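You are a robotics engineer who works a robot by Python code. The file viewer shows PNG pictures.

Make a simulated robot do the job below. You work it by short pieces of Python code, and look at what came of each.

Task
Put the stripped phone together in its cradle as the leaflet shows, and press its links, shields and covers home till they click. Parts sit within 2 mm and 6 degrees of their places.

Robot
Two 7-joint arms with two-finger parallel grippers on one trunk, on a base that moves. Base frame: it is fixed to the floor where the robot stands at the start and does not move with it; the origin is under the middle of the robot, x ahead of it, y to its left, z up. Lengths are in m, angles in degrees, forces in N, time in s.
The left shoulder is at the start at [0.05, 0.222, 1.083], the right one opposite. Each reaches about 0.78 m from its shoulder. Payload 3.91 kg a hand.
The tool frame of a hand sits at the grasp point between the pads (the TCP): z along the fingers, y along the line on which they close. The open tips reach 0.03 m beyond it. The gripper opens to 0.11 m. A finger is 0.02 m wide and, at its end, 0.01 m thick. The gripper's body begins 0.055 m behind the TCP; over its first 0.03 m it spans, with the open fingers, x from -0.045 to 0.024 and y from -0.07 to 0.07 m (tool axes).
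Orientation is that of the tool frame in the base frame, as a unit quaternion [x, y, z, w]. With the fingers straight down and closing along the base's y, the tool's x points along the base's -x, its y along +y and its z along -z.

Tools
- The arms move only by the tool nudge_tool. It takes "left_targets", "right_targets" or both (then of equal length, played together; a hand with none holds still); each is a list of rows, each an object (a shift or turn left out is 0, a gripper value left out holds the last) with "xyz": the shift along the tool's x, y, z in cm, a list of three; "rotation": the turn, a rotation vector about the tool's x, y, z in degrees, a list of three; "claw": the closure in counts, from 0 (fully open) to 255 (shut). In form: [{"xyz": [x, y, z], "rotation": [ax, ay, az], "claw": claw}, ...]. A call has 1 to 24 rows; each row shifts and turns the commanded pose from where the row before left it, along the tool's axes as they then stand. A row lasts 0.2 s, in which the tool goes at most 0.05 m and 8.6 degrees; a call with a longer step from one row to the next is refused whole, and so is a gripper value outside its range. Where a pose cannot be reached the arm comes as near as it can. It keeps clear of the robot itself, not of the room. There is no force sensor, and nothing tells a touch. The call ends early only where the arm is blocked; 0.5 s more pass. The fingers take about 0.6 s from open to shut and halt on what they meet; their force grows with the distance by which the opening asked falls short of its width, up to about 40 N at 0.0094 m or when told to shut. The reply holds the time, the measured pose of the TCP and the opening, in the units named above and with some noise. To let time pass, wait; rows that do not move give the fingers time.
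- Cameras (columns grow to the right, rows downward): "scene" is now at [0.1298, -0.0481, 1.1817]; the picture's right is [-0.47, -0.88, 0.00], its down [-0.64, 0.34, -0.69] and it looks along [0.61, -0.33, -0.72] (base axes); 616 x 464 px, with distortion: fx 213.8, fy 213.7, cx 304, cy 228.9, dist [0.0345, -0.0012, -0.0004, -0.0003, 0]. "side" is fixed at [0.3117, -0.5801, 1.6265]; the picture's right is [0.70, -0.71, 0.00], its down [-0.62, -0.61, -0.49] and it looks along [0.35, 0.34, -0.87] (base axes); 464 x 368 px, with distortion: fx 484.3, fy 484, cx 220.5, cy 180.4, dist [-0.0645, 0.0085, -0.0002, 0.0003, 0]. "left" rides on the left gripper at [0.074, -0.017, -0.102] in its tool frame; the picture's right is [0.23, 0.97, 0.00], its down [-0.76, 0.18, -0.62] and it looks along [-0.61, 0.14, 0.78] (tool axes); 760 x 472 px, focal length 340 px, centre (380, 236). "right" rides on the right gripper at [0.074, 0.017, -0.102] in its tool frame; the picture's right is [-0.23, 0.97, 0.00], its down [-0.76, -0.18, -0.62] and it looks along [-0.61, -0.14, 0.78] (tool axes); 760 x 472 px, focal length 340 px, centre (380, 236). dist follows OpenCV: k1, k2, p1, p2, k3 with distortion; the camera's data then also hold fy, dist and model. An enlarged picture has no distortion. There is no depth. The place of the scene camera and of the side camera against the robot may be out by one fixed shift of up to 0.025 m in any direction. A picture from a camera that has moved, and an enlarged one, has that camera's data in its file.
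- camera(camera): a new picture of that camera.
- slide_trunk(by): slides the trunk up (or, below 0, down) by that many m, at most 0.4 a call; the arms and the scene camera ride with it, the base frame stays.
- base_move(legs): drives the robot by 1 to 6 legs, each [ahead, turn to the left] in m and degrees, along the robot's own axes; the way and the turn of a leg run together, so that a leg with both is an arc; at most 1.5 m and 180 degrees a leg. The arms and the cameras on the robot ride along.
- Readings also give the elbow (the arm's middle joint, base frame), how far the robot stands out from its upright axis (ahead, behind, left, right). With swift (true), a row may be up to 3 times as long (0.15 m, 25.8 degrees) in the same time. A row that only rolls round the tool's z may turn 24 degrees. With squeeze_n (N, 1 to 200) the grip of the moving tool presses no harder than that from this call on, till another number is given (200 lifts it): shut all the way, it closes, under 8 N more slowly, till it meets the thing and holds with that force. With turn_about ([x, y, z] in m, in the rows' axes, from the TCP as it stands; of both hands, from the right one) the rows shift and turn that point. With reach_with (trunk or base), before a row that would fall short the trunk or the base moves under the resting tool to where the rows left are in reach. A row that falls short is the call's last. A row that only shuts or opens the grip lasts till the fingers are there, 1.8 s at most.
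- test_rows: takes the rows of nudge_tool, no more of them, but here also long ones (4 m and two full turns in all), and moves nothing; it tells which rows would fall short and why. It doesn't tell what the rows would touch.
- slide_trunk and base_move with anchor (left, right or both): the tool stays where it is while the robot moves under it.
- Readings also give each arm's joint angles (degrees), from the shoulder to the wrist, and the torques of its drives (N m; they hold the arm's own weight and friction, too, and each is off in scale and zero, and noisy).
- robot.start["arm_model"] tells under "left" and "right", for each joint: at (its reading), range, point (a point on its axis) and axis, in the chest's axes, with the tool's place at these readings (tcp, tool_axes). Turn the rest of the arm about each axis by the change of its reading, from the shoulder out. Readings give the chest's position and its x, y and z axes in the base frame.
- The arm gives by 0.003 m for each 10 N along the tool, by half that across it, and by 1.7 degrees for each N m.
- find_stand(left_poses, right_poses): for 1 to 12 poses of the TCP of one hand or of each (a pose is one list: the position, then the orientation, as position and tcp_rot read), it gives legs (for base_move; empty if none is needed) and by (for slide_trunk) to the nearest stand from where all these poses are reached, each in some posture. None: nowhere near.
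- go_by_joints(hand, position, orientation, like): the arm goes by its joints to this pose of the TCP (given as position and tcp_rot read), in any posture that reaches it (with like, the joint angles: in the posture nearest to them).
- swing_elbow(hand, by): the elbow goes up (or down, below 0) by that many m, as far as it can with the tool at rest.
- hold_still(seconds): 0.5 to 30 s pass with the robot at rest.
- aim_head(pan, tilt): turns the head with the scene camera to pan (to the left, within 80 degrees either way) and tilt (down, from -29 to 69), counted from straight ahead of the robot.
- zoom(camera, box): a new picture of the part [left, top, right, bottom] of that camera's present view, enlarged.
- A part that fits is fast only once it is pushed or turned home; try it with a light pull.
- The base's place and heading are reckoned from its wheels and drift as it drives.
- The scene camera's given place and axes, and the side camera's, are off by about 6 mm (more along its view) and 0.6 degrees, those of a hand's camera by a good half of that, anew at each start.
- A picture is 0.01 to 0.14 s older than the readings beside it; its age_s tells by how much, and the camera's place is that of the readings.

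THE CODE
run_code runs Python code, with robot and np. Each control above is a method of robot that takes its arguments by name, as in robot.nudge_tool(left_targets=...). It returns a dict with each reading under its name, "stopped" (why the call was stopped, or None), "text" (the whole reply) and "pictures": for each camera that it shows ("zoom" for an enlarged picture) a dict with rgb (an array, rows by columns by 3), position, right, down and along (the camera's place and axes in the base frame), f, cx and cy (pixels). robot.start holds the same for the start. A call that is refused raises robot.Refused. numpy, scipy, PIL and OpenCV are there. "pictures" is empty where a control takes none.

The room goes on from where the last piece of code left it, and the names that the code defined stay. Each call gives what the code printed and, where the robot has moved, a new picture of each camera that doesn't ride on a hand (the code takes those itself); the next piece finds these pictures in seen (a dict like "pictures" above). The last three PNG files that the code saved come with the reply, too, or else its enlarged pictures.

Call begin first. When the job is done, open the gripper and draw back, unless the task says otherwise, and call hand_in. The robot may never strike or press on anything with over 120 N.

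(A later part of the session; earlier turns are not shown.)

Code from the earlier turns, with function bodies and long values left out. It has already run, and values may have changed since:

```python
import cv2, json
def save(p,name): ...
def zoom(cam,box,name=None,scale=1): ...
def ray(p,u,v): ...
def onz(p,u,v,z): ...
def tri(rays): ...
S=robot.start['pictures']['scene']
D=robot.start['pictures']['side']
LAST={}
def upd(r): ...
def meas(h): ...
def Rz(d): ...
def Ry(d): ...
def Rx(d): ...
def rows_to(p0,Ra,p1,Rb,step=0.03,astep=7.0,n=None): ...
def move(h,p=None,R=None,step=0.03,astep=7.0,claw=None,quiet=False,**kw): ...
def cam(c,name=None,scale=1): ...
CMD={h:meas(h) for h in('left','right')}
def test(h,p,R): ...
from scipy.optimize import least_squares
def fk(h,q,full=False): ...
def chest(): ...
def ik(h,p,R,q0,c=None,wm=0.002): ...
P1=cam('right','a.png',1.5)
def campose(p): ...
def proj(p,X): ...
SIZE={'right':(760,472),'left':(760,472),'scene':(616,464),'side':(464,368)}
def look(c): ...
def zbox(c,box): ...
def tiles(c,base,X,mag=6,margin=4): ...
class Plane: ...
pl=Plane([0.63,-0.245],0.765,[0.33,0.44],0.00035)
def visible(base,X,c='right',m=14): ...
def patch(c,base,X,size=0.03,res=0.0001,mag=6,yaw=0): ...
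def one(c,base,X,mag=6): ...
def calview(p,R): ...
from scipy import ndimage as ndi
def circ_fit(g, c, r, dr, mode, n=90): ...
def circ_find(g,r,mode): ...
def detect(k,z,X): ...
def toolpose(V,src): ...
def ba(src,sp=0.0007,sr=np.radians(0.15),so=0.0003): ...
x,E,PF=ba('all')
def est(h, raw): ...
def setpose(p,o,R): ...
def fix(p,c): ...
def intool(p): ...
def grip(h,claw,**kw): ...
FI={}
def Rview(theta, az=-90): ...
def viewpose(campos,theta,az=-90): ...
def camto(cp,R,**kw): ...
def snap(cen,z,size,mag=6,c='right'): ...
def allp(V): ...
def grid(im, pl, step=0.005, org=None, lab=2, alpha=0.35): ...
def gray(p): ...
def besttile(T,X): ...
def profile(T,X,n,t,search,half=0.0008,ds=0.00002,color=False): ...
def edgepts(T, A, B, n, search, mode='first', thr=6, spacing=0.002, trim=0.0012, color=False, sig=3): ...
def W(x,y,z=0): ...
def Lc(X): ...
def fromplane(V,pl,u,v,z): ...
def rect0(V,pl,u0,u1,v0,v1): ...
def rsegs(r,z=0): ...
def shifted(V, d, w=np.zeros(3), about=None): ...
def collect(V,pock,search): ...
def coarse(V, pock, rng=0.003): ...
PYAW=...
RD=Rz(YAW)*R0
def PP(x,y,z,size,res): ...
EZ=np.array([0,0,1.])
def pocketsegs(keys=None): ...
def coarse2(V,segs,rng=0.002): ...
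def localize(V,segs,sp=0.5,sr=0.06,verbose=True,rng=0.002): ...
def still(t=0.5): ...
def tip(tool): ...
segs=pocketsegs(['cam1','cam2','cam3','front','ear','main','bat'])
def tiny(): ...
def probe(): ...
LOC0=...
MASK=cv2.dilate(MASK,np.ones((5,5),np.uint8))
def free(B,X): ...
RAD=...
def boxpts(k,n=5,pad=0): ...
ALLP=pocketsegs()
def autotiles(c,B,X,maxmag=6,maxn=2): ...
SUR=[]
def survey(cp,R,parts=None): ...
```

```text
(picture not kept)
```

```python
survey((90,40,190),Rz(-90)*RD)
survey((10,20,200),Rz(-90)*RD)
survey((100,185,200),Rz(-90)*RD)
survey((10,200,200),Rz(-90)*RD)
move('right',W(55,4,110),RD,quiet=True)
survey((100,-35,190),Rz(90)*RD)
survey((10,-25,200),Rz(90)*RD)
survey((100,-195,200),Rz(90)*RD)
survey((0,-200,200),Rz(90)*RD)
move('right',W(40,-20,100),RD)
for k in RAD: print(k,[i for i,U in enumerate(SUR) if k in U['parts']])
tiny()
```

```text
(90, 40, 190) tip [ 72. -38.  58.] 10 ['blue', 'link', 'cam1', 'ear', 'flex', 'sh1', 'sh2', 'cov1'] 31
loc n 203 inl 0.78 med 0.02 corr [-0.54 -0.06 -0.33  0.06  0.14 -0.02]
(10, 20, 200) tip [ -8. -58.  68.] 12 ['blue', 'link', 'spk', 'cam1', 'ear', 'sh2', 'ringB', 'cov1', 'bat', 'coil'] 8
loc n 74 inl 0.88 med 0.007 corr [-0.46 -0.17 -0.08 -0.01  0.04  0.07]
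(100, 185, 200) tip [ 82. 107.  68.] 9 ['sub', 'cov2', 'ringA', 'red', 'gold', 'back'] 27
loc n 148 inl 0.76 med 0.042 corr [-1.21  0.45  0.08 -0.03  0.01  0.08]
(10, 200, 200) tip [ -8. 122.  68.] 8 ['sub', 'cov2', 'red', 'gold', 'back'] 36
loc n 230 inl 0.73 med 0.038 corr [-0.19 -1.33  0.48  0.12  0.08  0.04]
(100, -35, 190) tip [118.  43.  58.] 7 ['main', 'sub', 'cov2', 'ringA', 'gold'] 24
loc n 132 inl 0.91 med 0.037 corr [-0.56  0.67 -0.23  0.02  0.02  0.02]
(10, -25, 200) tip [28. 53. 68.] 7 ['cov2', 'ringA', 'red', 'gold', 'back'] 27
loc n 145 inl 0.97 med 0.023 corr [-0.06  0.75  0.2   0.01 -0.04 -0.02]
(100, -195, 200) tip [ 118. -117.   68.] 13 ['blue', 'link', 'spk', 'cam1', 'ear', 'flex', 'sh1', 'sh2', 'cov1', 'bat'] 18
loc n 103 inl 0.76 med 0.044 corr [-0.02  0.29  0.01 -0.03 -0.05  0.  ]
(0, -200, 200) tip [  18. -122.   68.] 11 ['blue', 'spk', 'flex', 'sh1', 'sh2', 'ringB', 'cov1', 'bat'] 21
loc n 119 inl 0.78 med 0.042 corr [ 0.11 -0.29 -0.11  0.05 -0.11  0.02]
right at [ 0.6075 -0.2704  0.8703] err mm [ 1.2154 -0.2076 -1.4513] rot err [-0.1106 -0.1185  0.0567] w 0.1102 t 133.8
main [9]
sub [3, 7, 8, 9]
cov2 [2, 3, 4, 7, 8, 9, 10]
ringA [0, 2, 3, 7, 9, 10]
blue [3, 4, 5, 6, 11, 12]
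link [0, 4, 5, 6, 11]
spk [0, 4, 6, 11, 12]
cam1 [0, 3, 4, 5, 6, 11]
ear [0, 3, 4, 5, 6, 11]
flex [0, 5, 11, 12]
sh1 [0, 1, 4, 5, 11, 12]
sh2 [0, 1, 4, 5, 6, 11, 12]
ringB [0, 1, 4, 6, 12]
cov1 [0, 1, 3, 4, 5, 6, 11, 12]
bat [1, 2, 6, 11, 12]
coil [1, 6]
red [2, 7, 8, 10]
gold [2, 7, 8, 9, 10]
back [7, 8, 10]
at 134 s; pictures: scene, side, t.png
```

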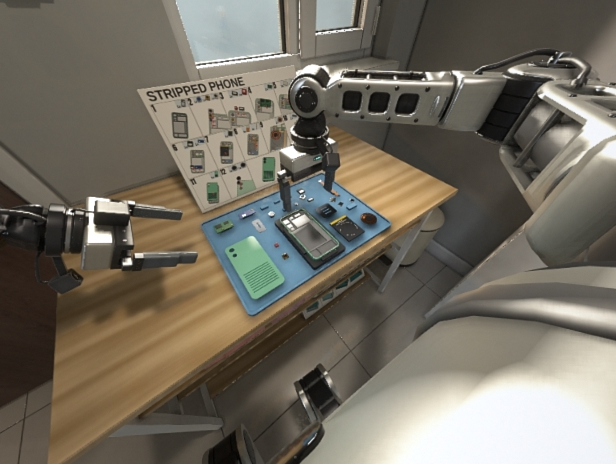

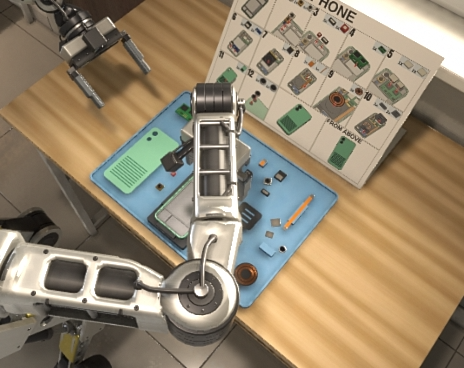

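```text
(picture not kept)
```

```python
LPARK=viewpose([0.58,0.27,0.90],35)
move('left',*LPARK)
survey((-85,-150,200),Ry(8)*RD,['coil','bat','ringB','sh2'])
survey((-75,150,230),Ry(12)*RD,['back','red','gold'])
survey((40,170,200),RD,['main','sub','cov2'])
survey((140,230,200),Rz(-90)*RD,['main','sub','cov2','back'])
move('right',W(40,-20,100),RD)
def montage(keys,size=30,px=200,z=None,nv=5):
    rows=[]
    for k in keys:
        c=Lc(LOC0[k]);row=[]
        Us=[U for U in SUR if k in U['parts']]
        Us=sorted(Us,key=lambda U:np.linalg.norm((U['B']['position']-LOC0[k])[:2]))[:nv]
        for U in Us:
            p=PP(c[0],c[1],c[2] if z is None else z,size,size/px);im=grid(p.warp(allp(U)),p,0.005,None,1,0.12)
            d=Lc(U['B']['position'])-c;cv2.putText(im,'%s %d,%d'%(k,d[0],d[1]),(20,px-6),0,0.5,(255,255,255),1,cv2.LINE_AA);row.append(im)
        row+=[np.zeros_like(row[0])]*(nv-len(row));rows.append(np.hstack(row))
    return np.vstack(rows)
save(montage(['cam1','gold','blue','red','ear'],30,240),'a.png')
```

```text
left at [0.5967 0.1437 0.9029] err mm [-0.3    -0.3018  0.7875] rot err [ 0.1662 -0.1783  0.1842] w 0.1099 t 135.2
(-85, -150, 200) tip [ -26. -167.   59.] 7 ['coil', 'bat', 'ringB', 'sh2'] 23
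loc n 140 inl 0.88 med 0.025 corr [ 0.36  0.42  0.22  0.02 -0.06 -0.02]
(-75, 150, 230) tip [-26. 134.  85.] 7 ['back', 'red', 'gold'] 25
loc n 134 inl 0.79 med 0.033 corr [-0.4  -0.01 -0.35 -0.07 -0.05 -0.04]
(40, 170, 200) tip [118. 152.  68.] 5 ['main', 'sub', 'cov2'] 25
loc n 138 inl 1.0 med 0.026 corr [-0.4   0.44  0.65 -0.03  0.04 -0.  ]
(140, 230, 200) tip [122. 152.  68.] 5 ['main', 'sub', 'cov2', 'back'] 18
loc n 73 inl 0.71 med 0.032 corr [-0.8   0.04  0.27 -0.02  0.09  0.01]
right at [ 0.6074 -0.272   0.8691] err mm [ 1.1154 -1.8076 -2.6513] rot err [0.2291 0.0079 0.1712] w 0.1102 t 148.8
at 149 s; pictures: scene, side, a.png
```

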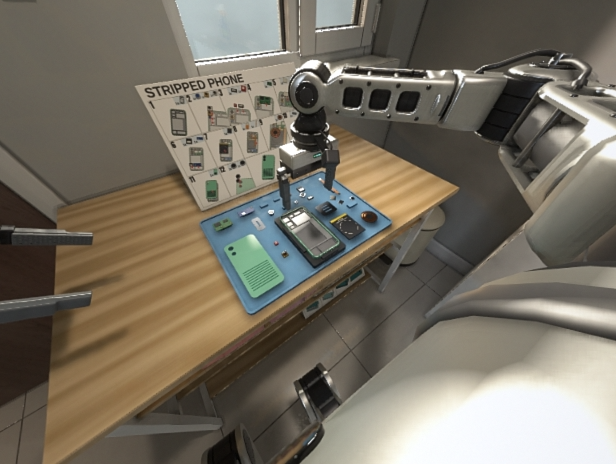

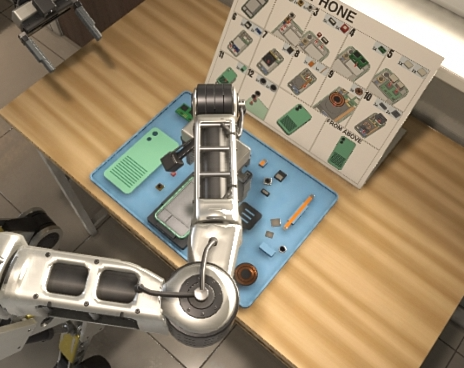

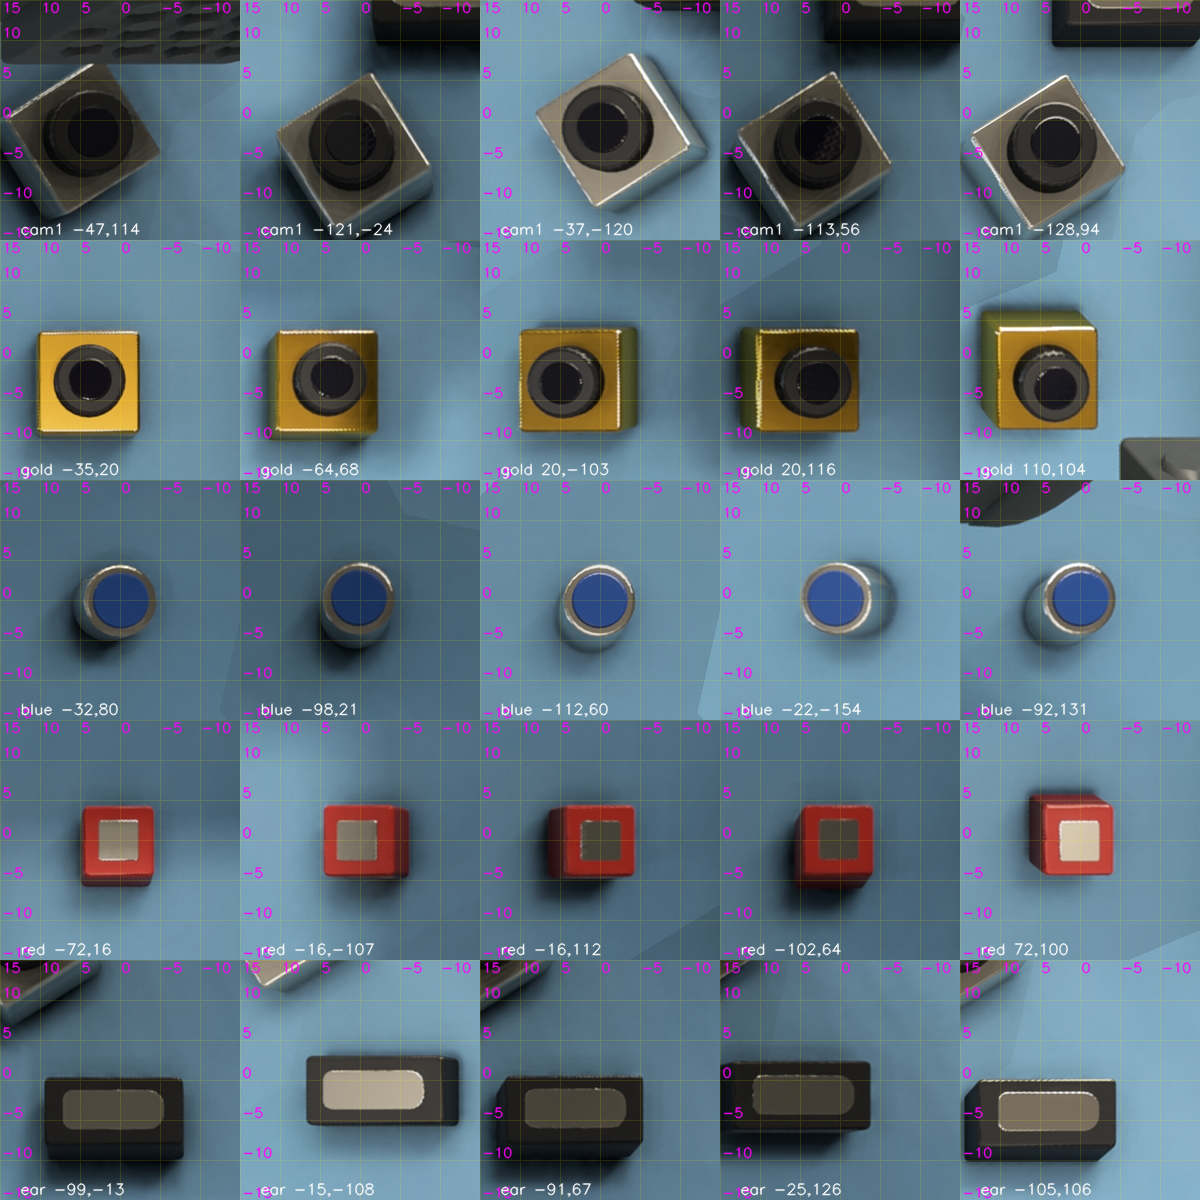

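```python
for k,c in {'cam1':(134,-74,-12.5),'gold':(-13.8,84.3,-12.5),'ear':(112,-85.5,-13),'spk':(160,-85.5,-13),'sh1':(76.5,-144,-14),'sh2':(50.5,-150,-14),'link':(164.5,-43,-8)}.items(): LOC0[k]=W(*c)
save(montage(['spk','sh1','sh2','link','ringA','ringB'],32,220,nv=5),'a.png')
save(montage(['main','sub','cov2','cov1','coil'],60,300,nv=4),'b.png')
```

```text
at 149 s; pictures: a.png, b.png
```

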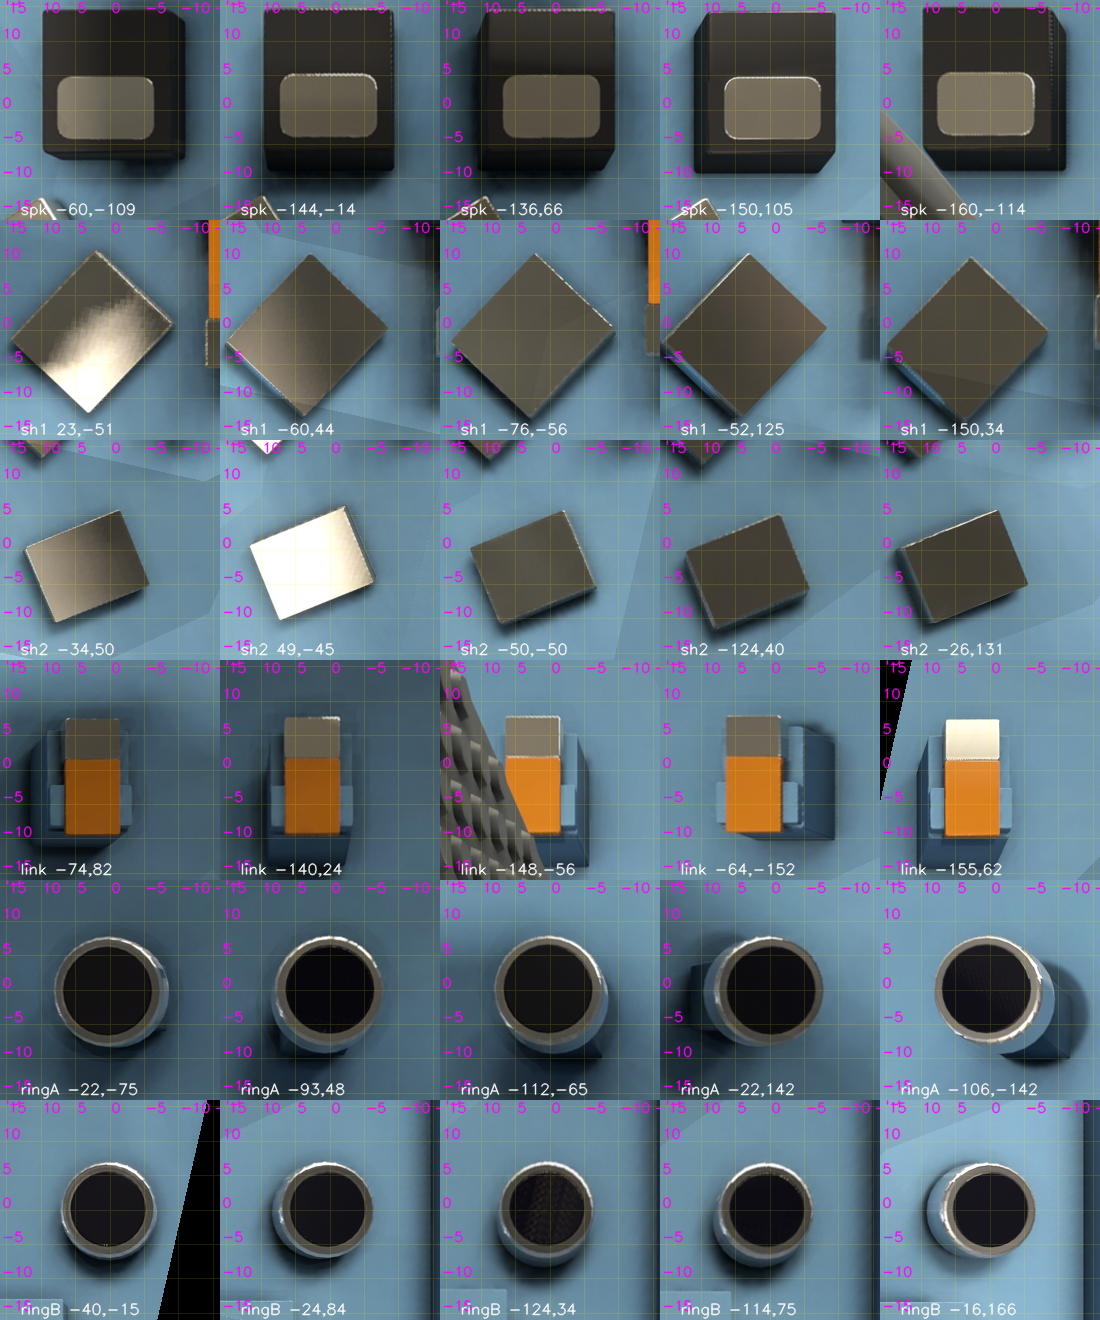

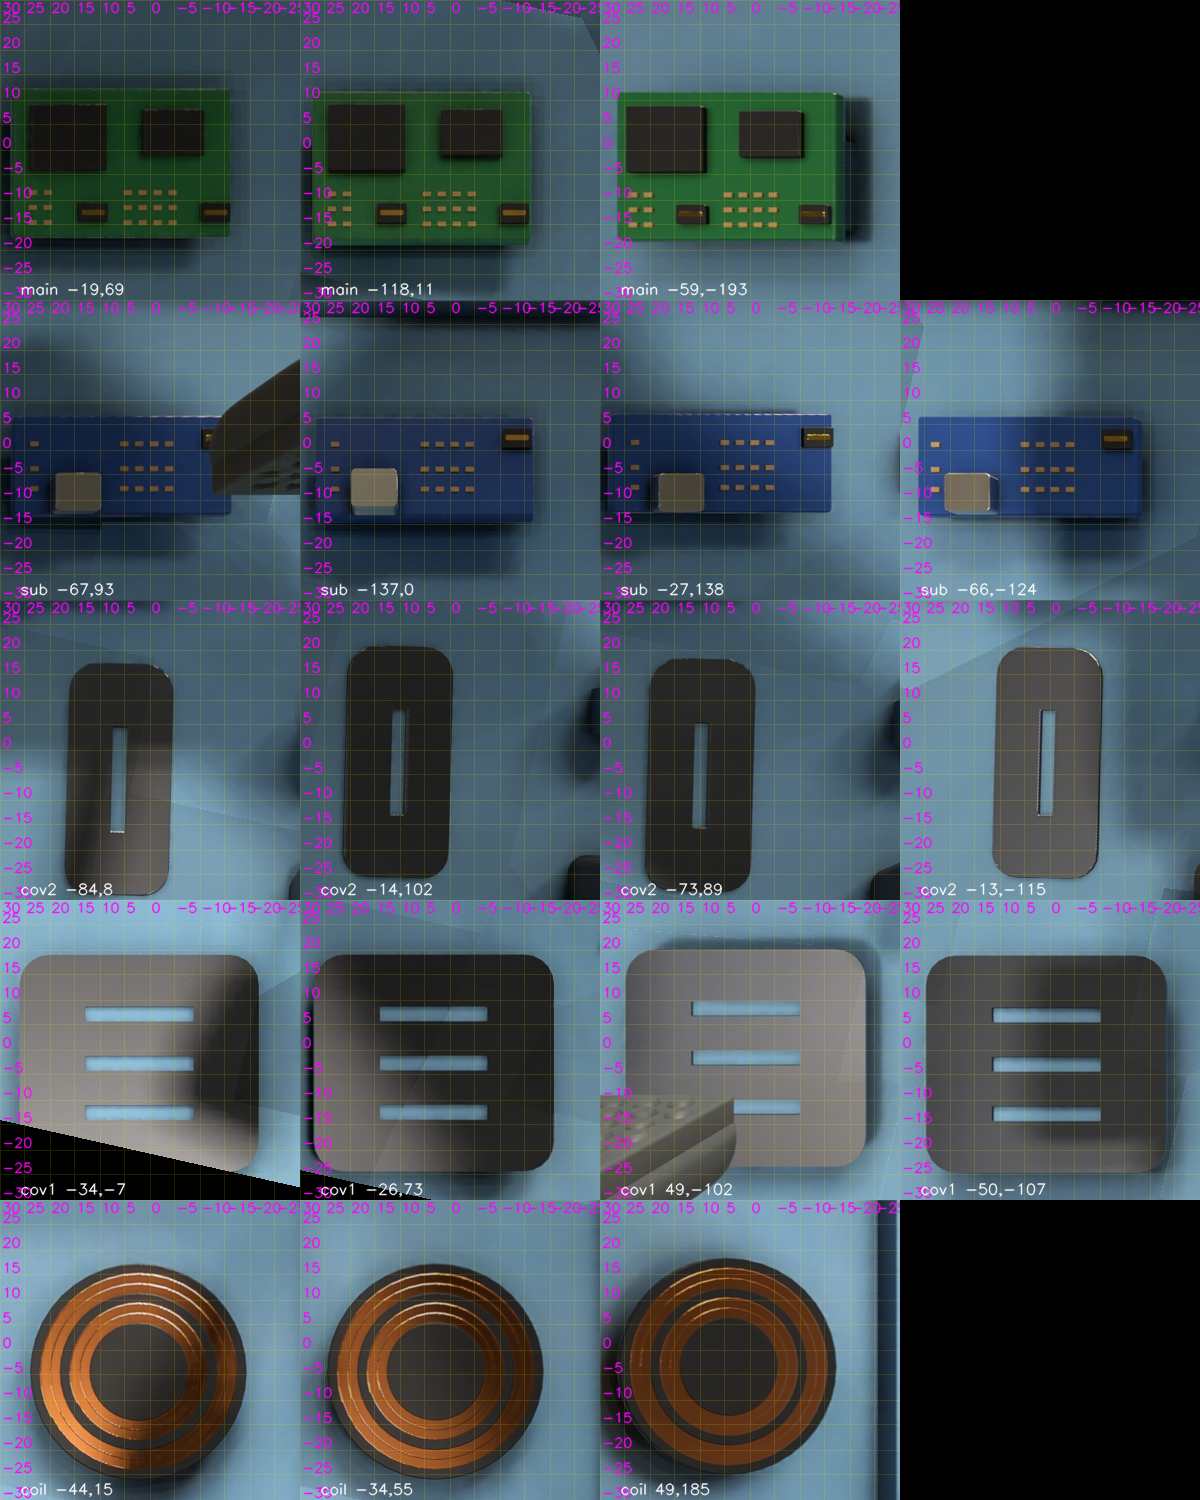

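```python
def strip(k,size,res,z,nv=4,cen=None):
    c=Lc(LOC0[k]) if cen is None else cen;row=[]
    Us=sorted([U for U in SUR if k in U['parts']],key=lambda U:np.linalg.norm((U['B']['position']-LOC0[k])[:2]))[:nv]
    for U in Us:
        p=PP(c[0],c[1],z,size,res);im=grid(p.warp(allp(U)),p,0.005,None,2,0.12)
        d=Lc(U['B']['position'])-[c[0],c[1],z];cv2.putText(im,'%s %d,%d'%(k,d[0],d[1]),(20,p.h-6),0,0.5,(255,255,255),1,cv2.LINE_AA);row.append(im)
    print(k,c)
    return np.hstack(row)
save(strip('flex',[120,30],0.12,-8,cen=(120,-163)),'a.png')
save(strip('bat',[85,70],0.2,-5.5,cen=(-38,-90)),'b.png')
save(strip('back',[170,90],0.25,-9,cen=(5,152)),'c.png')
```

```text
flex (120, -163)
bat (-38, -90)
back (5, 152)
at 149 s; pictures: a.png, b.png, c.png
```

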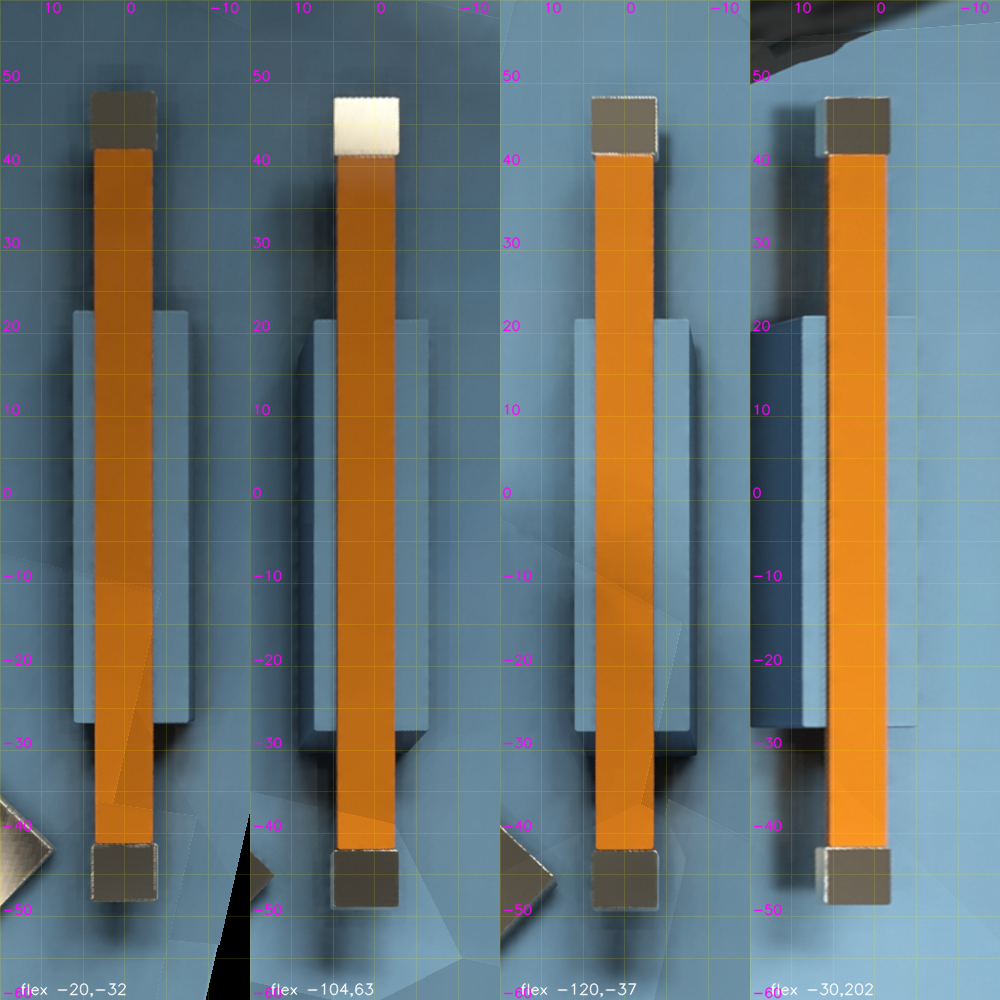

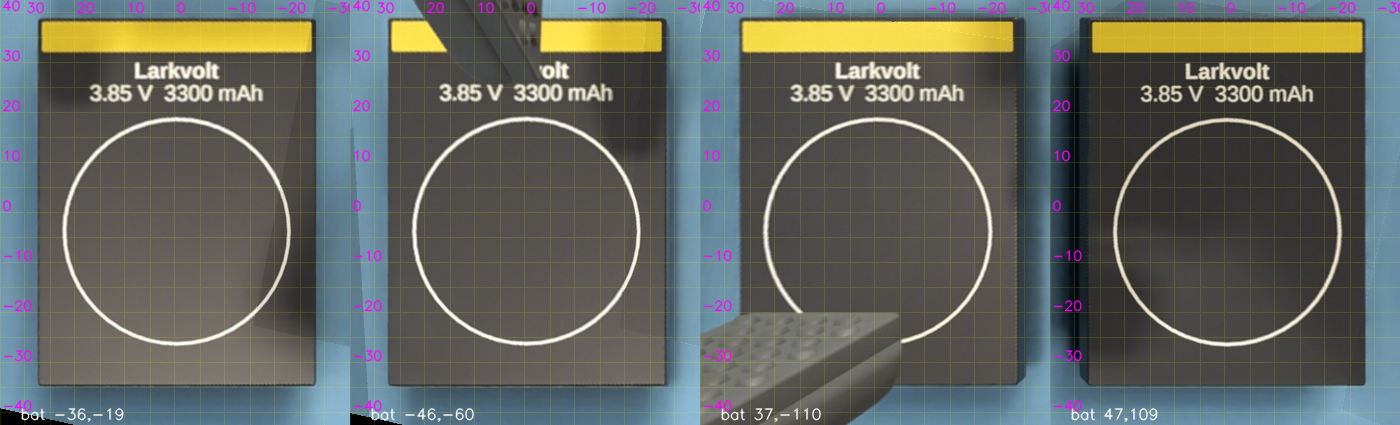

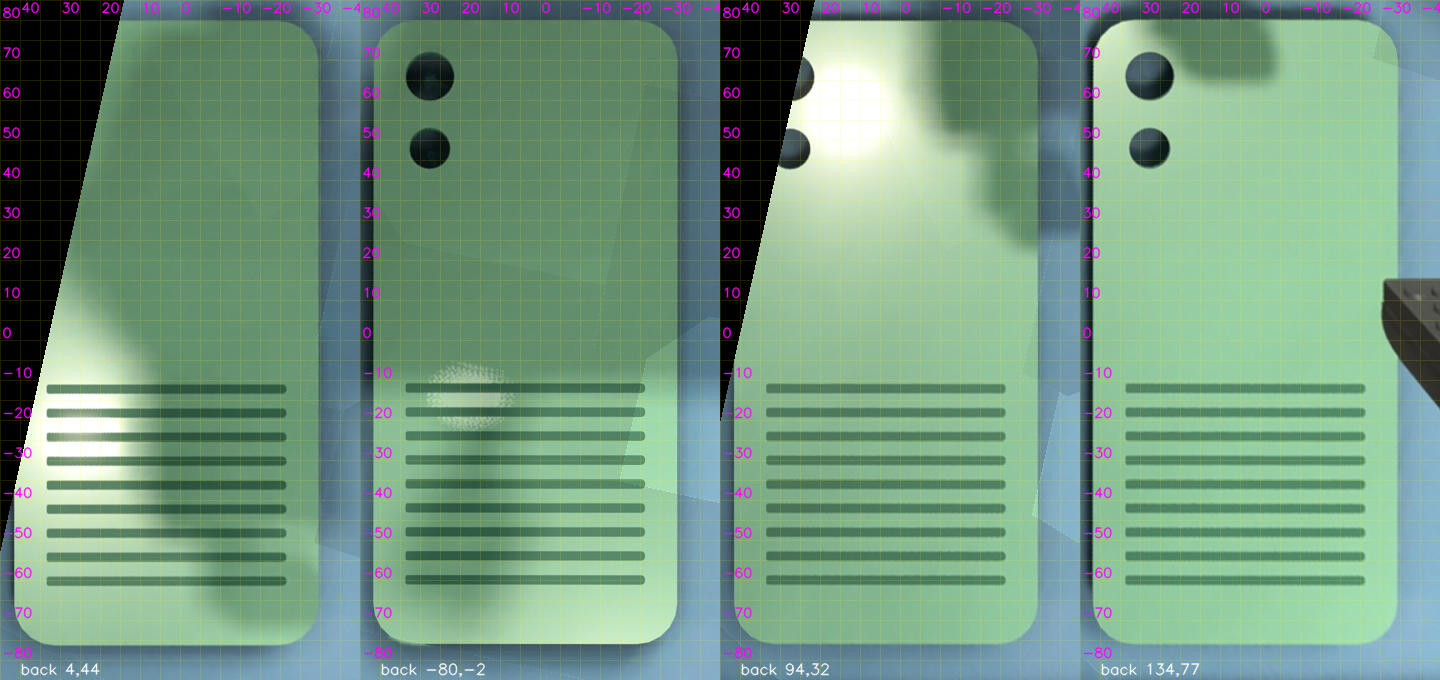

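```python
# part model: dict x,y,yaw,lx,ly,zt,t ; round if 'r'; cr corner trim
PART={
'cam1':dict(x=137.2,y=-73.7,yaw=31.8,lx=14.5,ly=14.5,zt=-12.3,t=4.4),
'gold':dict(x=-13.8,y=84.2,yaw=0,lx=12.5,ly=12.5,zt=-12.5,t=4.2),
'red':dict(x=26.2,y=84.3,yaw=0,lx=8.5,ly=8.5,zt=-12.6,t=4.2),
'ear':dict(x=114.5,y=-85,yaw=0,lx=8.5,ly=17.5,zt=-13,t=3.6),
'spk':dict(x=164.5,y=-85.5,yaw=0,lx=20.5,ly=18.7,zt=-13,t=3.6),
'sh1':dict(x=76,y=-141.5,yaw=47,lx=15.3,ly=17.5,zt=-15,t=1.7),
'sh2':dict(x=48.2,y=-146.7,yaw=22.7,lx=11.3,ly=14.6,zt=-15,t=1.7),
'link':dict(x=163.6,y=-40.5,yaw=0,lx=17,ly=8,zt=-7.5,t=0.6),
'main':dict(x=156.5,y=165.3,yaw=0,lx=29.4,ly=43.4,zt=-8.5,t=1.6),
'sub':dict(x=164,y=96,yaw=0,lx=19.5,ly=43.8,zt=-8.5,t=1.6),
'cov2':dict(x=111.5,y=87,yaw=-1,lx=46,ly=21,zt=-16,t=0.8,cr=6),
'cov1':dict(x=48,y=-90,yaw=0,lx=43.3,ly=48,zt=-9.5,t=0.8,cr=6),
'bat':dict(x=-36,y=-90.2,yaw=0,lx=73.4,ly=55.4,zt=-5.6,t=4),
'back':dict(x=7,y=155.5,yaw=0,lx=156,ly=76,zt=-9,t=0.8,cr=11),
'flex':dict(x=119.7,y=-162.5,yaw=0,lx=97,ly=7,zt=-7,t=0.5,cr=8),
'blue':dict(x=122,y=-40.7,yaw=0,r=4.25,zt=-12.8,t=4),
'ringA':dict(x=121.8,y=42.2,yaw=0,r=7.7,zt=-6.8,t=2),
'ringB':dict(x=40.1,y=-184.9,yaw=0,r=6.7,zt=-13.8,t=2),
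'coil':dict(x=-44,y=-163,yaw=0,r=21.5,zt=-9,t=0.8)}
def outline(m,camL,top_only=False):
    # sample points in phone coordinates (mm): point, outward normal, is_bottom, edge id
    out=[]
    if 'r' in m:
        for a in np.linspace(0,2*np.pi,28,endpoint=False):
            n=np.array([np.cos(a),np.sin(a),0]);P=np.array([m['x'],m['y'],m['zt']])+n*m['r']
            out.append((P,n,(camL-P)@n>0,4))
    else:
        R=Rz(m['yaw']);cr=m.get('cr',1.2)
        for j,(n,h,l) in enumerate([((-1,0),m['lx'],m['ly']),((1,0),m['lx'],m['ly']),((0,-1),m['ly'],m['lx']),((0,1),m['ly'],m['lx'])]):
            n=R.apply([*n,0]);t=np.cross([0,0,1],n);e=max(l/2-cr,l/6)
            for s in np.linspace(-e,e,int(np.clip(l/2.5,4,10))):
                P=np.array([m['x'],m['y'],m['zt']])+n*h/2+t*s;out.append((P,n,(camL-P)@n>0,j))
    return out
def WL(P): return W(P[...,0],P[...,1],P[...,2])
def coarsepart(m,Us,rxy=3,rz=2):
    ext=(np.hypot(m['lx'],m['ly']) if 'lx' in m else 2*m['r'])+24
    p=PP(m['x'],m['y'],m['zt'],ext,0.1);g=np.arange(-rxy,rxy+.01,0.15);gz=np.arange(-rz,rz+.01,0.2)
    DX,DY,DZ=np.meshgrid(g,g,gz,indexing='ij');S=np.zeros(DX.shape)
    for U in Us:
        im=np.sqrt(p.warp(allp(U)).astype(np.float32)+5)*16
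        gu=ndi.gaussian_filter(im,(1.5,1.5,0),order=(0,1,0));gv=ndi.gaussian_filter(im,(1.5,1.5,0),order=(1,0,0))
        c=Lc(U['B']['position']);cache={}
        for P,n,bot,j in outline(m,c):
            key=tuple(n.round(3))
            if key not in cache: cache[key]=np.minimum(np.linalg.norm(gu*n[1]+gv*n[0],axis=2),8)
            z=P[2]-bot*m['t']+DZ;k=(m['zt']-c[2])/(z-c[2])
            x=c[0]+(P[0]+DX-c[0])*k;y=c[1]+(P[1]+DY-c[1])*k
            u=np.clip(np.round((p.w-1)/2-(y-m['y'])/0.1).astype(int),0,p.w-1);v=np.clip(np.round((p.h-1)/2-(x-m['x'])/0.1).astype(int),0,p.h-1)
            S+=cache[key][v,u]*(0.5 if bot else 1)
    i=np.unravel_index(S.argmax(),S.shape);m=dict(m);m['x']+=DX[i];m['y']+=DY[i];m['zt']+=DZ[i];return m
def peak(T,X,n,search,mode='first',thr=6,half=0.0005,sig=3):
    s,g=profile(T,X,n,np.cross(EZ,n),search+0.0002,half,color=True)
    if s is None: return None
    a=np.linalg.norm(ndi.gaussian_filter1d(g,sig,axis=0,order=1)*sig*2.5,axis=1)/1.7
    pk=[i for i in range(10,len(a)-10) if a[i]>=a[i-1] and a[i]>a[i+1] and a[i]>thr]
    if not pk: return None
    mx=max(a[i] for i in pk);good=[i for i in pk if a[i]>0.3*mx]
    i=good[-1] if mode=='first' else min(good,key=lambda i:abs(s[i])) if mode=='near' else max(pk,key=lambda i:a[i])
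    off=0.5*(a[i-1]-a[i+1])/(a[i-1]-2*a[i]+a[i+1]-1e-9)
    return X+n*(s[i]+off*(s[1]-s[0]))
def fitpart(m,Us,freek,searches=(0.6,0.35,0.25),prior=None,usebot=True):
    m=dict(m);m0=dict(m)
    for search in searches:
        C=[];Xs=[];Bo=[];J=[]
        for U in Us:
            c=Lc(U['B']['position'])
            for P,n,bot,j in outline(m,c):
                if bot and not usebot: continue
                X=peak(U['T'],WL(P-[0,0,bot*m['t']]),Rz(PYAW).apply(n),search*1e-3)
                if X is not None: C.append(c);Xs.append(Lc(X));Bo.append(bot);J.append(j)
        C,Xs,Bo,J=map(np.array,(C,Xs,Bo,J))
        def f(x,raw=False):
            q=dict(m);q.update(zip(freek,x));z=q['zt']-Bo*q['t']
            P=(C+(Xs-C)*((z-C[:,2])/(Xs[:,2]-C[:,2]))[:,None])-[q['x'],q['y'],0]
            if 'r' in q: r=np.hypot(P[:,0],P[:,1])-q['r']
            else:
                P=Rz(-q['yaw']).apply(P);r=np.choose(J,[-P[:,0]-q['lx']/2,P[:,0]-q['lx']/2,-P[:,1]-q['ly']/2,P[:,1]-q['ly']/2])
            if raw: return r
            r=r/0.08;return np.r_[np.sign(r)*np.sqrt(np.log1p(r*r)),[(q[k]-m0[k])/(prior or {}).get(k,2.0) for k in freek]]
        s=least_squares(f,[m[k] for k in freek]);m.update(zip(freek,s.x));r=f(s.x,True)
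    m['q']=(len(r),round(float(np.mean(np.abs(r)<0.12)),2));return m
def fmt(m): return ' '.join('%s=%.2f'%(k,v) if k!='q' else str(v) for k,v in m.items())
for k,m in PART.items():
    Us=[U for U in SUR if k in U['parts']]
    m=coarsepart(m,Us);m=fitpart(m,Us,['x','y','zt','t']+(['r'] if 'r' in m else ['yaw','lx','ly']))
    PART[k]=m;print(k,fmt(m),'zb=%.2f'%(m['zt']-m['t']))
tiny()
```

```text
cam1 x=137.05 y=-73.60 yaw=32.10 lx=14.91 ly=14.85 zt=-12.45 t=4.43 (93, 0.86) zb=-16.88
gold x=-13.85 y=84.32 yaw=0.17 lx=12.81 ly=12.76 zt=-12.22 t=4.34 (113, 0.73) zb=-16.56
red x=26.12 y=84.33 yaw=-0.00 lx=8.95 ly=8.88 zt=-12.81 t=3.62 (78, 0.83) zb=-16.43
ear x=113.90 y=-85.40 yaw=-0.26 lx=8.56 ly=17.70 zt=-12.70 t=4.11 (118, 0.77) zb=-16.81
spk x=164.00 y=-85.38 yaw=-0.00 lx=20.80 ly=18.77 zt=-12.53 t=4.09 (128, 0.89) zb=-16.62
sh1 x=76.04 y=-141.00 yaw=46.35 lx=15.81 ly=17.84 zt=-14.82 t=1.20 (154, 0.75) zb=-16.02
sh2 x=48.15 y=-147.04 yaw=22.14 lx=11.85 ly=14.69 zt=-14.77 t=0.96 (143, 0.67) zb=-15.73
link x=163.82 y=-40.48 yaw=0.08 lx=17.56 ly=8.03 zt=-8.27 t=-0.17 (94, 0.83) zb=-8.10
main x=156.12 y=165.91 yaw=-0.05 lx=30.19 ly=44.39 zt=-8.03 t=1.65 (98, 0.82) zb=-9.68
sub x=163.86 y=96.27 yaw=-0.05 lx=20.20 ly=44.04 zt=-7.80 t=1.62 (167, 0.76) zb=-9.43
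cov2 x=112.58 y=88.01 yaw=-1.52 lx=46.09 ly=21.97 zt=-16.17 t=0.55 cr=6.00 (240, 0.78) zb=-16.72
cov1 x=48.02 y=-90.38 yaw=-0.00 lx=43.93 ly=48.45 zt=-9.35 t=0.88 cr=6.00 (274, 0.82) zb=-10.23
bat x=-35.89 y=-90.39 yaw=-0.01 lx=73.53 ly=55.65 zt=-5.70 t=4.35 (192, 0.77) zb=-10.05
back x=6.92 y=155.64 yaw=-0.03 lx=155.80 ly=76.04 zt=-8.91 t=1.11 cr=11.00 (123, 0.86) zb=-10.01
flex x=120.74 y=-162.55 yaw=0.01 lx=98.93 ly=7.10 zt=-10.36 t=-0.49 cr=8.00 (91, 0.81) zb=-9.86
blue x=121.91 y=-40.49 yaw=0.00 r=4.52 zt=-13.02 t=4.24 (140, 0.68) zb=-17.26
ringA x=121.88 y=42.44 yaw=0.00 r=7.85 zt=-6.44 t=0.32 (151, 0.79) zb=-6.76
ringB x=40.15 y=-184.55 yaw=0.00 r=6.88 zt=-14.13 t=2.96 (144, 0.69) zb=-17.09
coil x=-43.92 y=-163.12 yaw=0.00 r=21.82 zt=-9.26 t=0.65 (83, 0.88) zb=-9.91
at 149 s; pictures: t.png
```

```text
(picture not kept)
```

```python
def toolplane(x,y,z,size,res):
    # plane in the tool frame; picture up = tool +x, left = tool +y
    return Plane([x*1e-3,y*1e-3],z*1e-3,np.array(size)*1e-3,res*1e-3,0)
ims=[]
for c in(232,200,128,0):
    w,T,B=FI[c];row=[]
    for s in(1,-1):
        p=toolplane(0,s*w*500,30,[28,16],0.08);row.append(grid(p.warp([intool(t) for t in T]),p,0.002,None,1,0.12))
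    ims.append(np.hstack(row))
im=np.vstack([np.hstack(ims[:2]),np.hstack(ims[2:])])
im=(255*(im/255.)**0.6).astype(np.uint8)
save(cv2.resize(im,None,fx=1.6,fy=1.6,interpolation=cv2.INTER_CUBIC),'a.png')
```

```text
at 149 s; pictures: a.png
```

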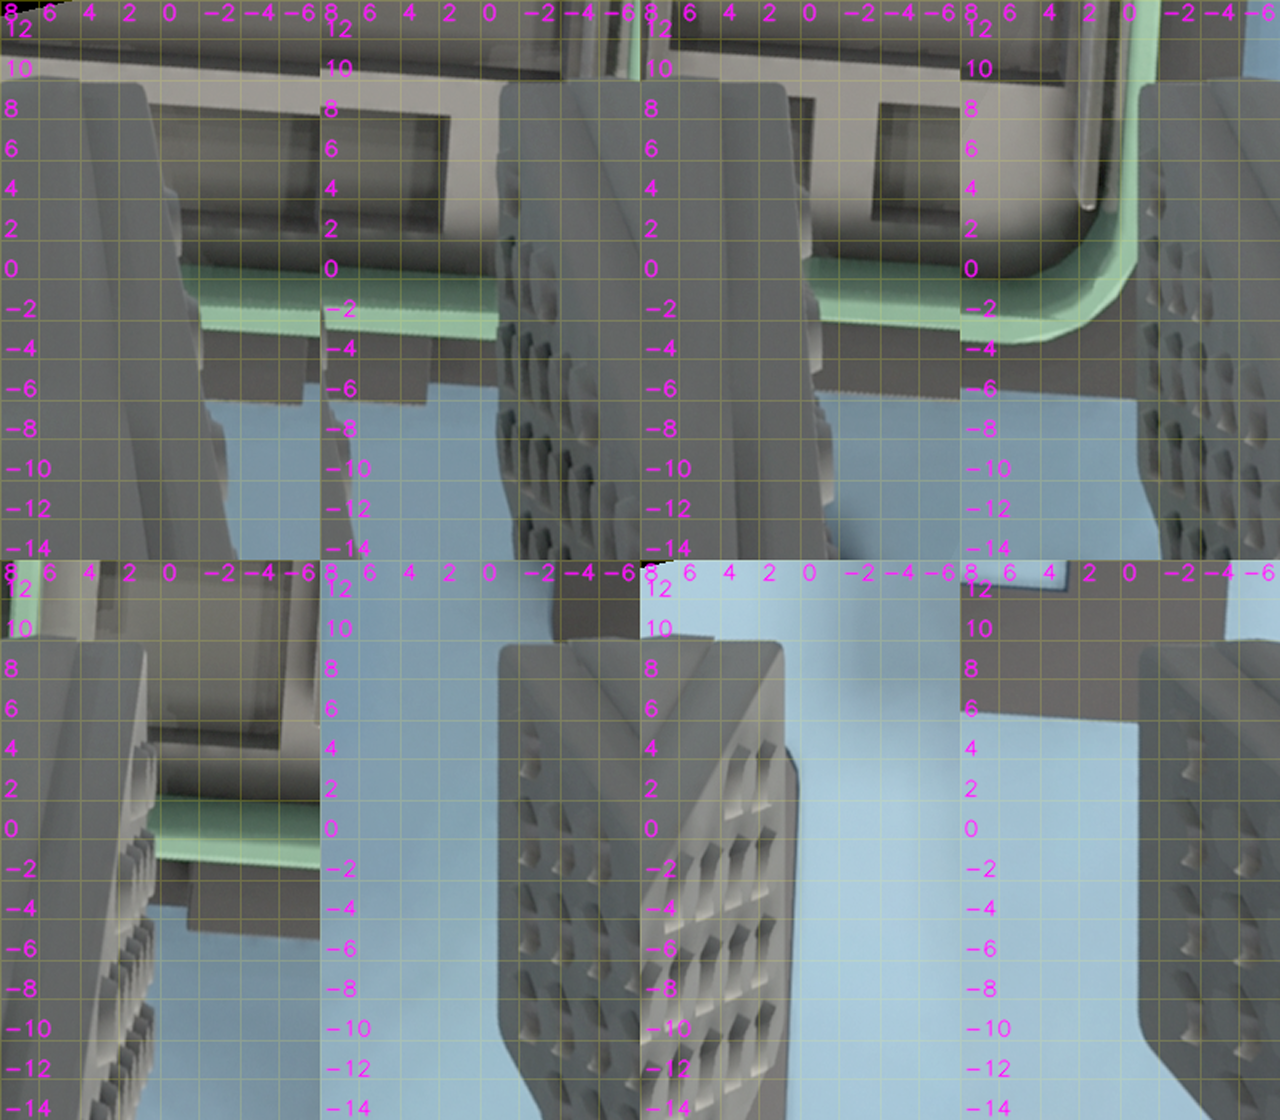

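```python
def campose(p):
    key=(id(p['position']),id(p['along']))
    if p.get('_k')!=key:
        R=np.c_[p['right'],p['down'],p['along']];U,_,Vt=np.linalg.svd(R);p['_k']=key;p['_p']=(np.array(p['position'],float),U@Vt);p['_keep']=(p['position'],p['along'])
    return p['_p']
def fitpart(m,Us,freek,searches=(0.6,0.35,0.25),prior=None,usebot=True,mode='max',occ=None):
    m=dict(m);m0=dict(m)
    for search in searches:
        C=[];Xs=[];Bo=[];J=[]
        for U in Us:
            c=Lc(U['B']['position'])
            O=[o for o in outline(m,c) if (usebot or not o[2]) and not(m.get('inner') and False)]
            Pw=np.array([WL(P-[0,0,bot*m['t']]) for P,n,bot,j in O])
            vis=np.ones(len(O),bool) if occ is None else ~occ(U,Pw)
            for (P,n,bot,j),X0,v in zip(O,Pw,vis):
                if not v: continue
                X=peak(U['T'],X0,Rz(PYAW).apply(n),search*1e-3,mode)
                if X is not None: C.append(c);Xs.append(Lc(X));Bo.append(bot);J.append(j)
        C,Xs,Bo,J=map(np.array,(C,Xs,Bo,J))
        def f(x,raw=False):
            q=dict(m);q.update(zip(freek,x));z=q['zt']-Bo*q['t']
            P=(C+(Xs-C)*((z-C[:,2])/(Xs[:,2]-C[:,2]))[:,None])-[q['x'],q['y'],0]
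            if 'r' in q: r=np.hypot(P[:,0],P[:,1])-q['r']
            else:
                P=Rz(-q['yaw']).apply(P);r=np.choose(J,[-P[:,0]-q['lx']/2,P[:,0]-q['lx']/2,-P[:,1]-q['ly']/2,P[:,1]-q['ly']/2])
            if raw: return r
            r=r/0.08;return np.r_[np.sign(r)*np.sqrt(np.log1p(r*r)),[(q[k]-m0[k])/(prior or {}).get(k,2.0) for k in freek]]
        s=least_squares(f,[m[k] for k in freek]);m.update(zip(freek,s.x));r=f(s.x,True)
    m['q']=(len(r),round(float(np.mean(np.abs(r)<0.12)),2));m['sides']=np.bincount(J[np.abs(r)<0.12],minlength=4).tolist();return m
def fmt(m): return ' '.join('%s=%.2f'%(k,v) if not isinstance(v,(tuple,list,str)) else str(v) for k,v in m.items())
PART['flex'].update(x=119.7,lx=97,zt=-9.5,t=0.4);PART['link'].update(zt=-7.6,t=0.4,lx=17);PART['sh1'].update(t=1.9);PART['sh2'].update(t=1.9);PART['ringA'].update(t=2.7)
for k,m in PART.items():
    Us=[U for U in SUR if k in U['parts']]
    m=fitpart(m,Us,['x','y','zt','t']+(['r'] if 'r' in m else ['yaw','lx','ly']),searches=(0.5,0.3,0.25))
    PART[k]=m;print(k,fmt(m),'zb=%.2f'%(m['zt']-m['t']))
def overlay(m,U,size=None,px=260):
    size=size or ((np.hypot(m['lx'],m['ly']) if 'lx' in m else 2*m['r'])+8)
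    p=PP(m['x'],m['y'],m['zt'],size,size/px);im=p.warp(allp(U));c=Lc(U['B']['position'])
    for P,n,bot,j in outline(m,c):
        Q=P-[0,0,bot*m['t']];Q=c+(Q-c)*(m['zt']-c[2])/(Q[2]-c[2])
        cv2.circle(im,tuple(np.round(p.uv(WL(Q))*8).astype(int).tolist()),8,(0,255,255) if bot else (255,0,0),-1,cv2.LINE_AA,3)
    return im
save(np.vstack([np.hstack([overlay(PART[k],U) for U in [U for U in SUR if k in U['parts']][:4]]) for k in('blue','gold','cam1','red','ear')]),'a.png')
```

```text
cam1 x=136.84 y=-73.74 yaw=32.04 lx=14.41 ly=14.97 zt=-12.57 t=4.12 (92, 0.87) [21, 14, 25, 20] zb=-16.70
gold x=-13.98 y=84.28 yaw=0.04 lx=12.31 ly=12.24 zt=-11.90 t=5.14 (90, 0.77) [16, 17, 20, 16] zb=-17.04
red x=26.10 y=84.33 yaw=0.10 lx=8.95 ly=8.93 zt=-12.90 t=3.49 (77, 0.86) [18, 17, 16, 15] zb=-16.39
ear x=113.85 y=-85.40 yaw=0.26 lx=8.51 ly=17.73 zt=-12.74 t=4.04 (114, 0.75) [18, 23, 24, 20] zb=-16.79
spk x=163.83 y=-85.38 yaw=-0.01 lx=20.46 ly=18.78 zt=-12.54 t=4.07 (120, 0.91) [14, 19, 40, 36] zb=-16.61
sh1 x=75.88 y=-141.03 yaw=46.33 lx=15.46 ly=17.58 zt=-14.48 t=1.62 (149, 0.79) [42, 27, 23, 25] zb=-16.10
sh2 x=48.04 y=-147.02 yaw=21.76 lx=11.60 ly=14.40 zt=-14.54 t=2.73 (127, 0.72) [27, 27, 17, 20] zb=-17.26
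link x=163.87 y=-40.47 yaw=-0.07 lx=16.84 ly=7.99 zt=-8.24 t=-0.11 (89, 0.81) [10, 10, 29, 23] zb=-8.13
main x=155.90 y=165.84 yaw=-0.06 lx=29.69 ly=44.07 zt=-7.82 t=1.94 (109, 0.7) [20, 17, 22, 17] zb=-9.76
sub x=163.69 y=96.30 yaw=-0.07 lx=19.43 ly=43.63 zt=-7.52 t=2.27 (183, 0.78) [42, 49, 25, 26] zb=-9.79
cov2 x=112.57 y=88.02 yaw=-1.48 lx=46.08 ly=22.03 zt=-16.24 t=0.42 cr=6.00 (242, 0.84) [0, 44, 72, 87] zb=-16.66
cov1 x=48.02 y=-90.35 yaw=-0.00 lx=43.94 ly=48.43 zt=-9.36 t=0.80 cr=6.00 (274, 0.77) [34, 60, 50, 68] zb=-10.16
bat x=-35.90 y=-90.39 yaw=-0.01 lx=73.50 ly=55.62 zt=-5.69 t=4.40 (192, 0.74) [36, 44, 32, 30] zb=-10.09
back x=6.92 y=155.64 yaw=-0.03 lx=155.80 ly=76.04 zt=-8.90 t=1.11 cr=11.00 (123, 0.86) [18, 42, 27, 19] zb=-10.01
flex x=119.79 y=-162.58 yaw=0.01 lx=96.96 ly=6.96 zt=-9.79 t=0.17 cr=8.00 (93, 0.8) [12, 0, 32, 30] zb=-9.96
blue x=121.83 y=-40.55 yaw=0.00 r=4.32 zt=-12.76 t=4.71 (141, 0.63) [0, 0, 0, 0, 89] zb=-17.47
ringA x=121.88 y=42.40 yaw=0.00 r=7.92 zt=-6.67 t=2.46 (156, 0.75) [0, 0, 0, 0, 117] zb=-9.13
ringB x=40.01 y=-184.35 yaw=0.00 r=6.47 zt=-13.24 t=4.17 (157, 0.64) [0, 0, 0, 0, 100] zb=-17.41
coil x=-43.91 y=-163.13 yaw=0.00 r=21.82 zt=-9.26 t=0.63 (84, 0.82) [0, 0, 0, 0, 69] zb=-9.89
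at 149 s; pictures: a.png
```

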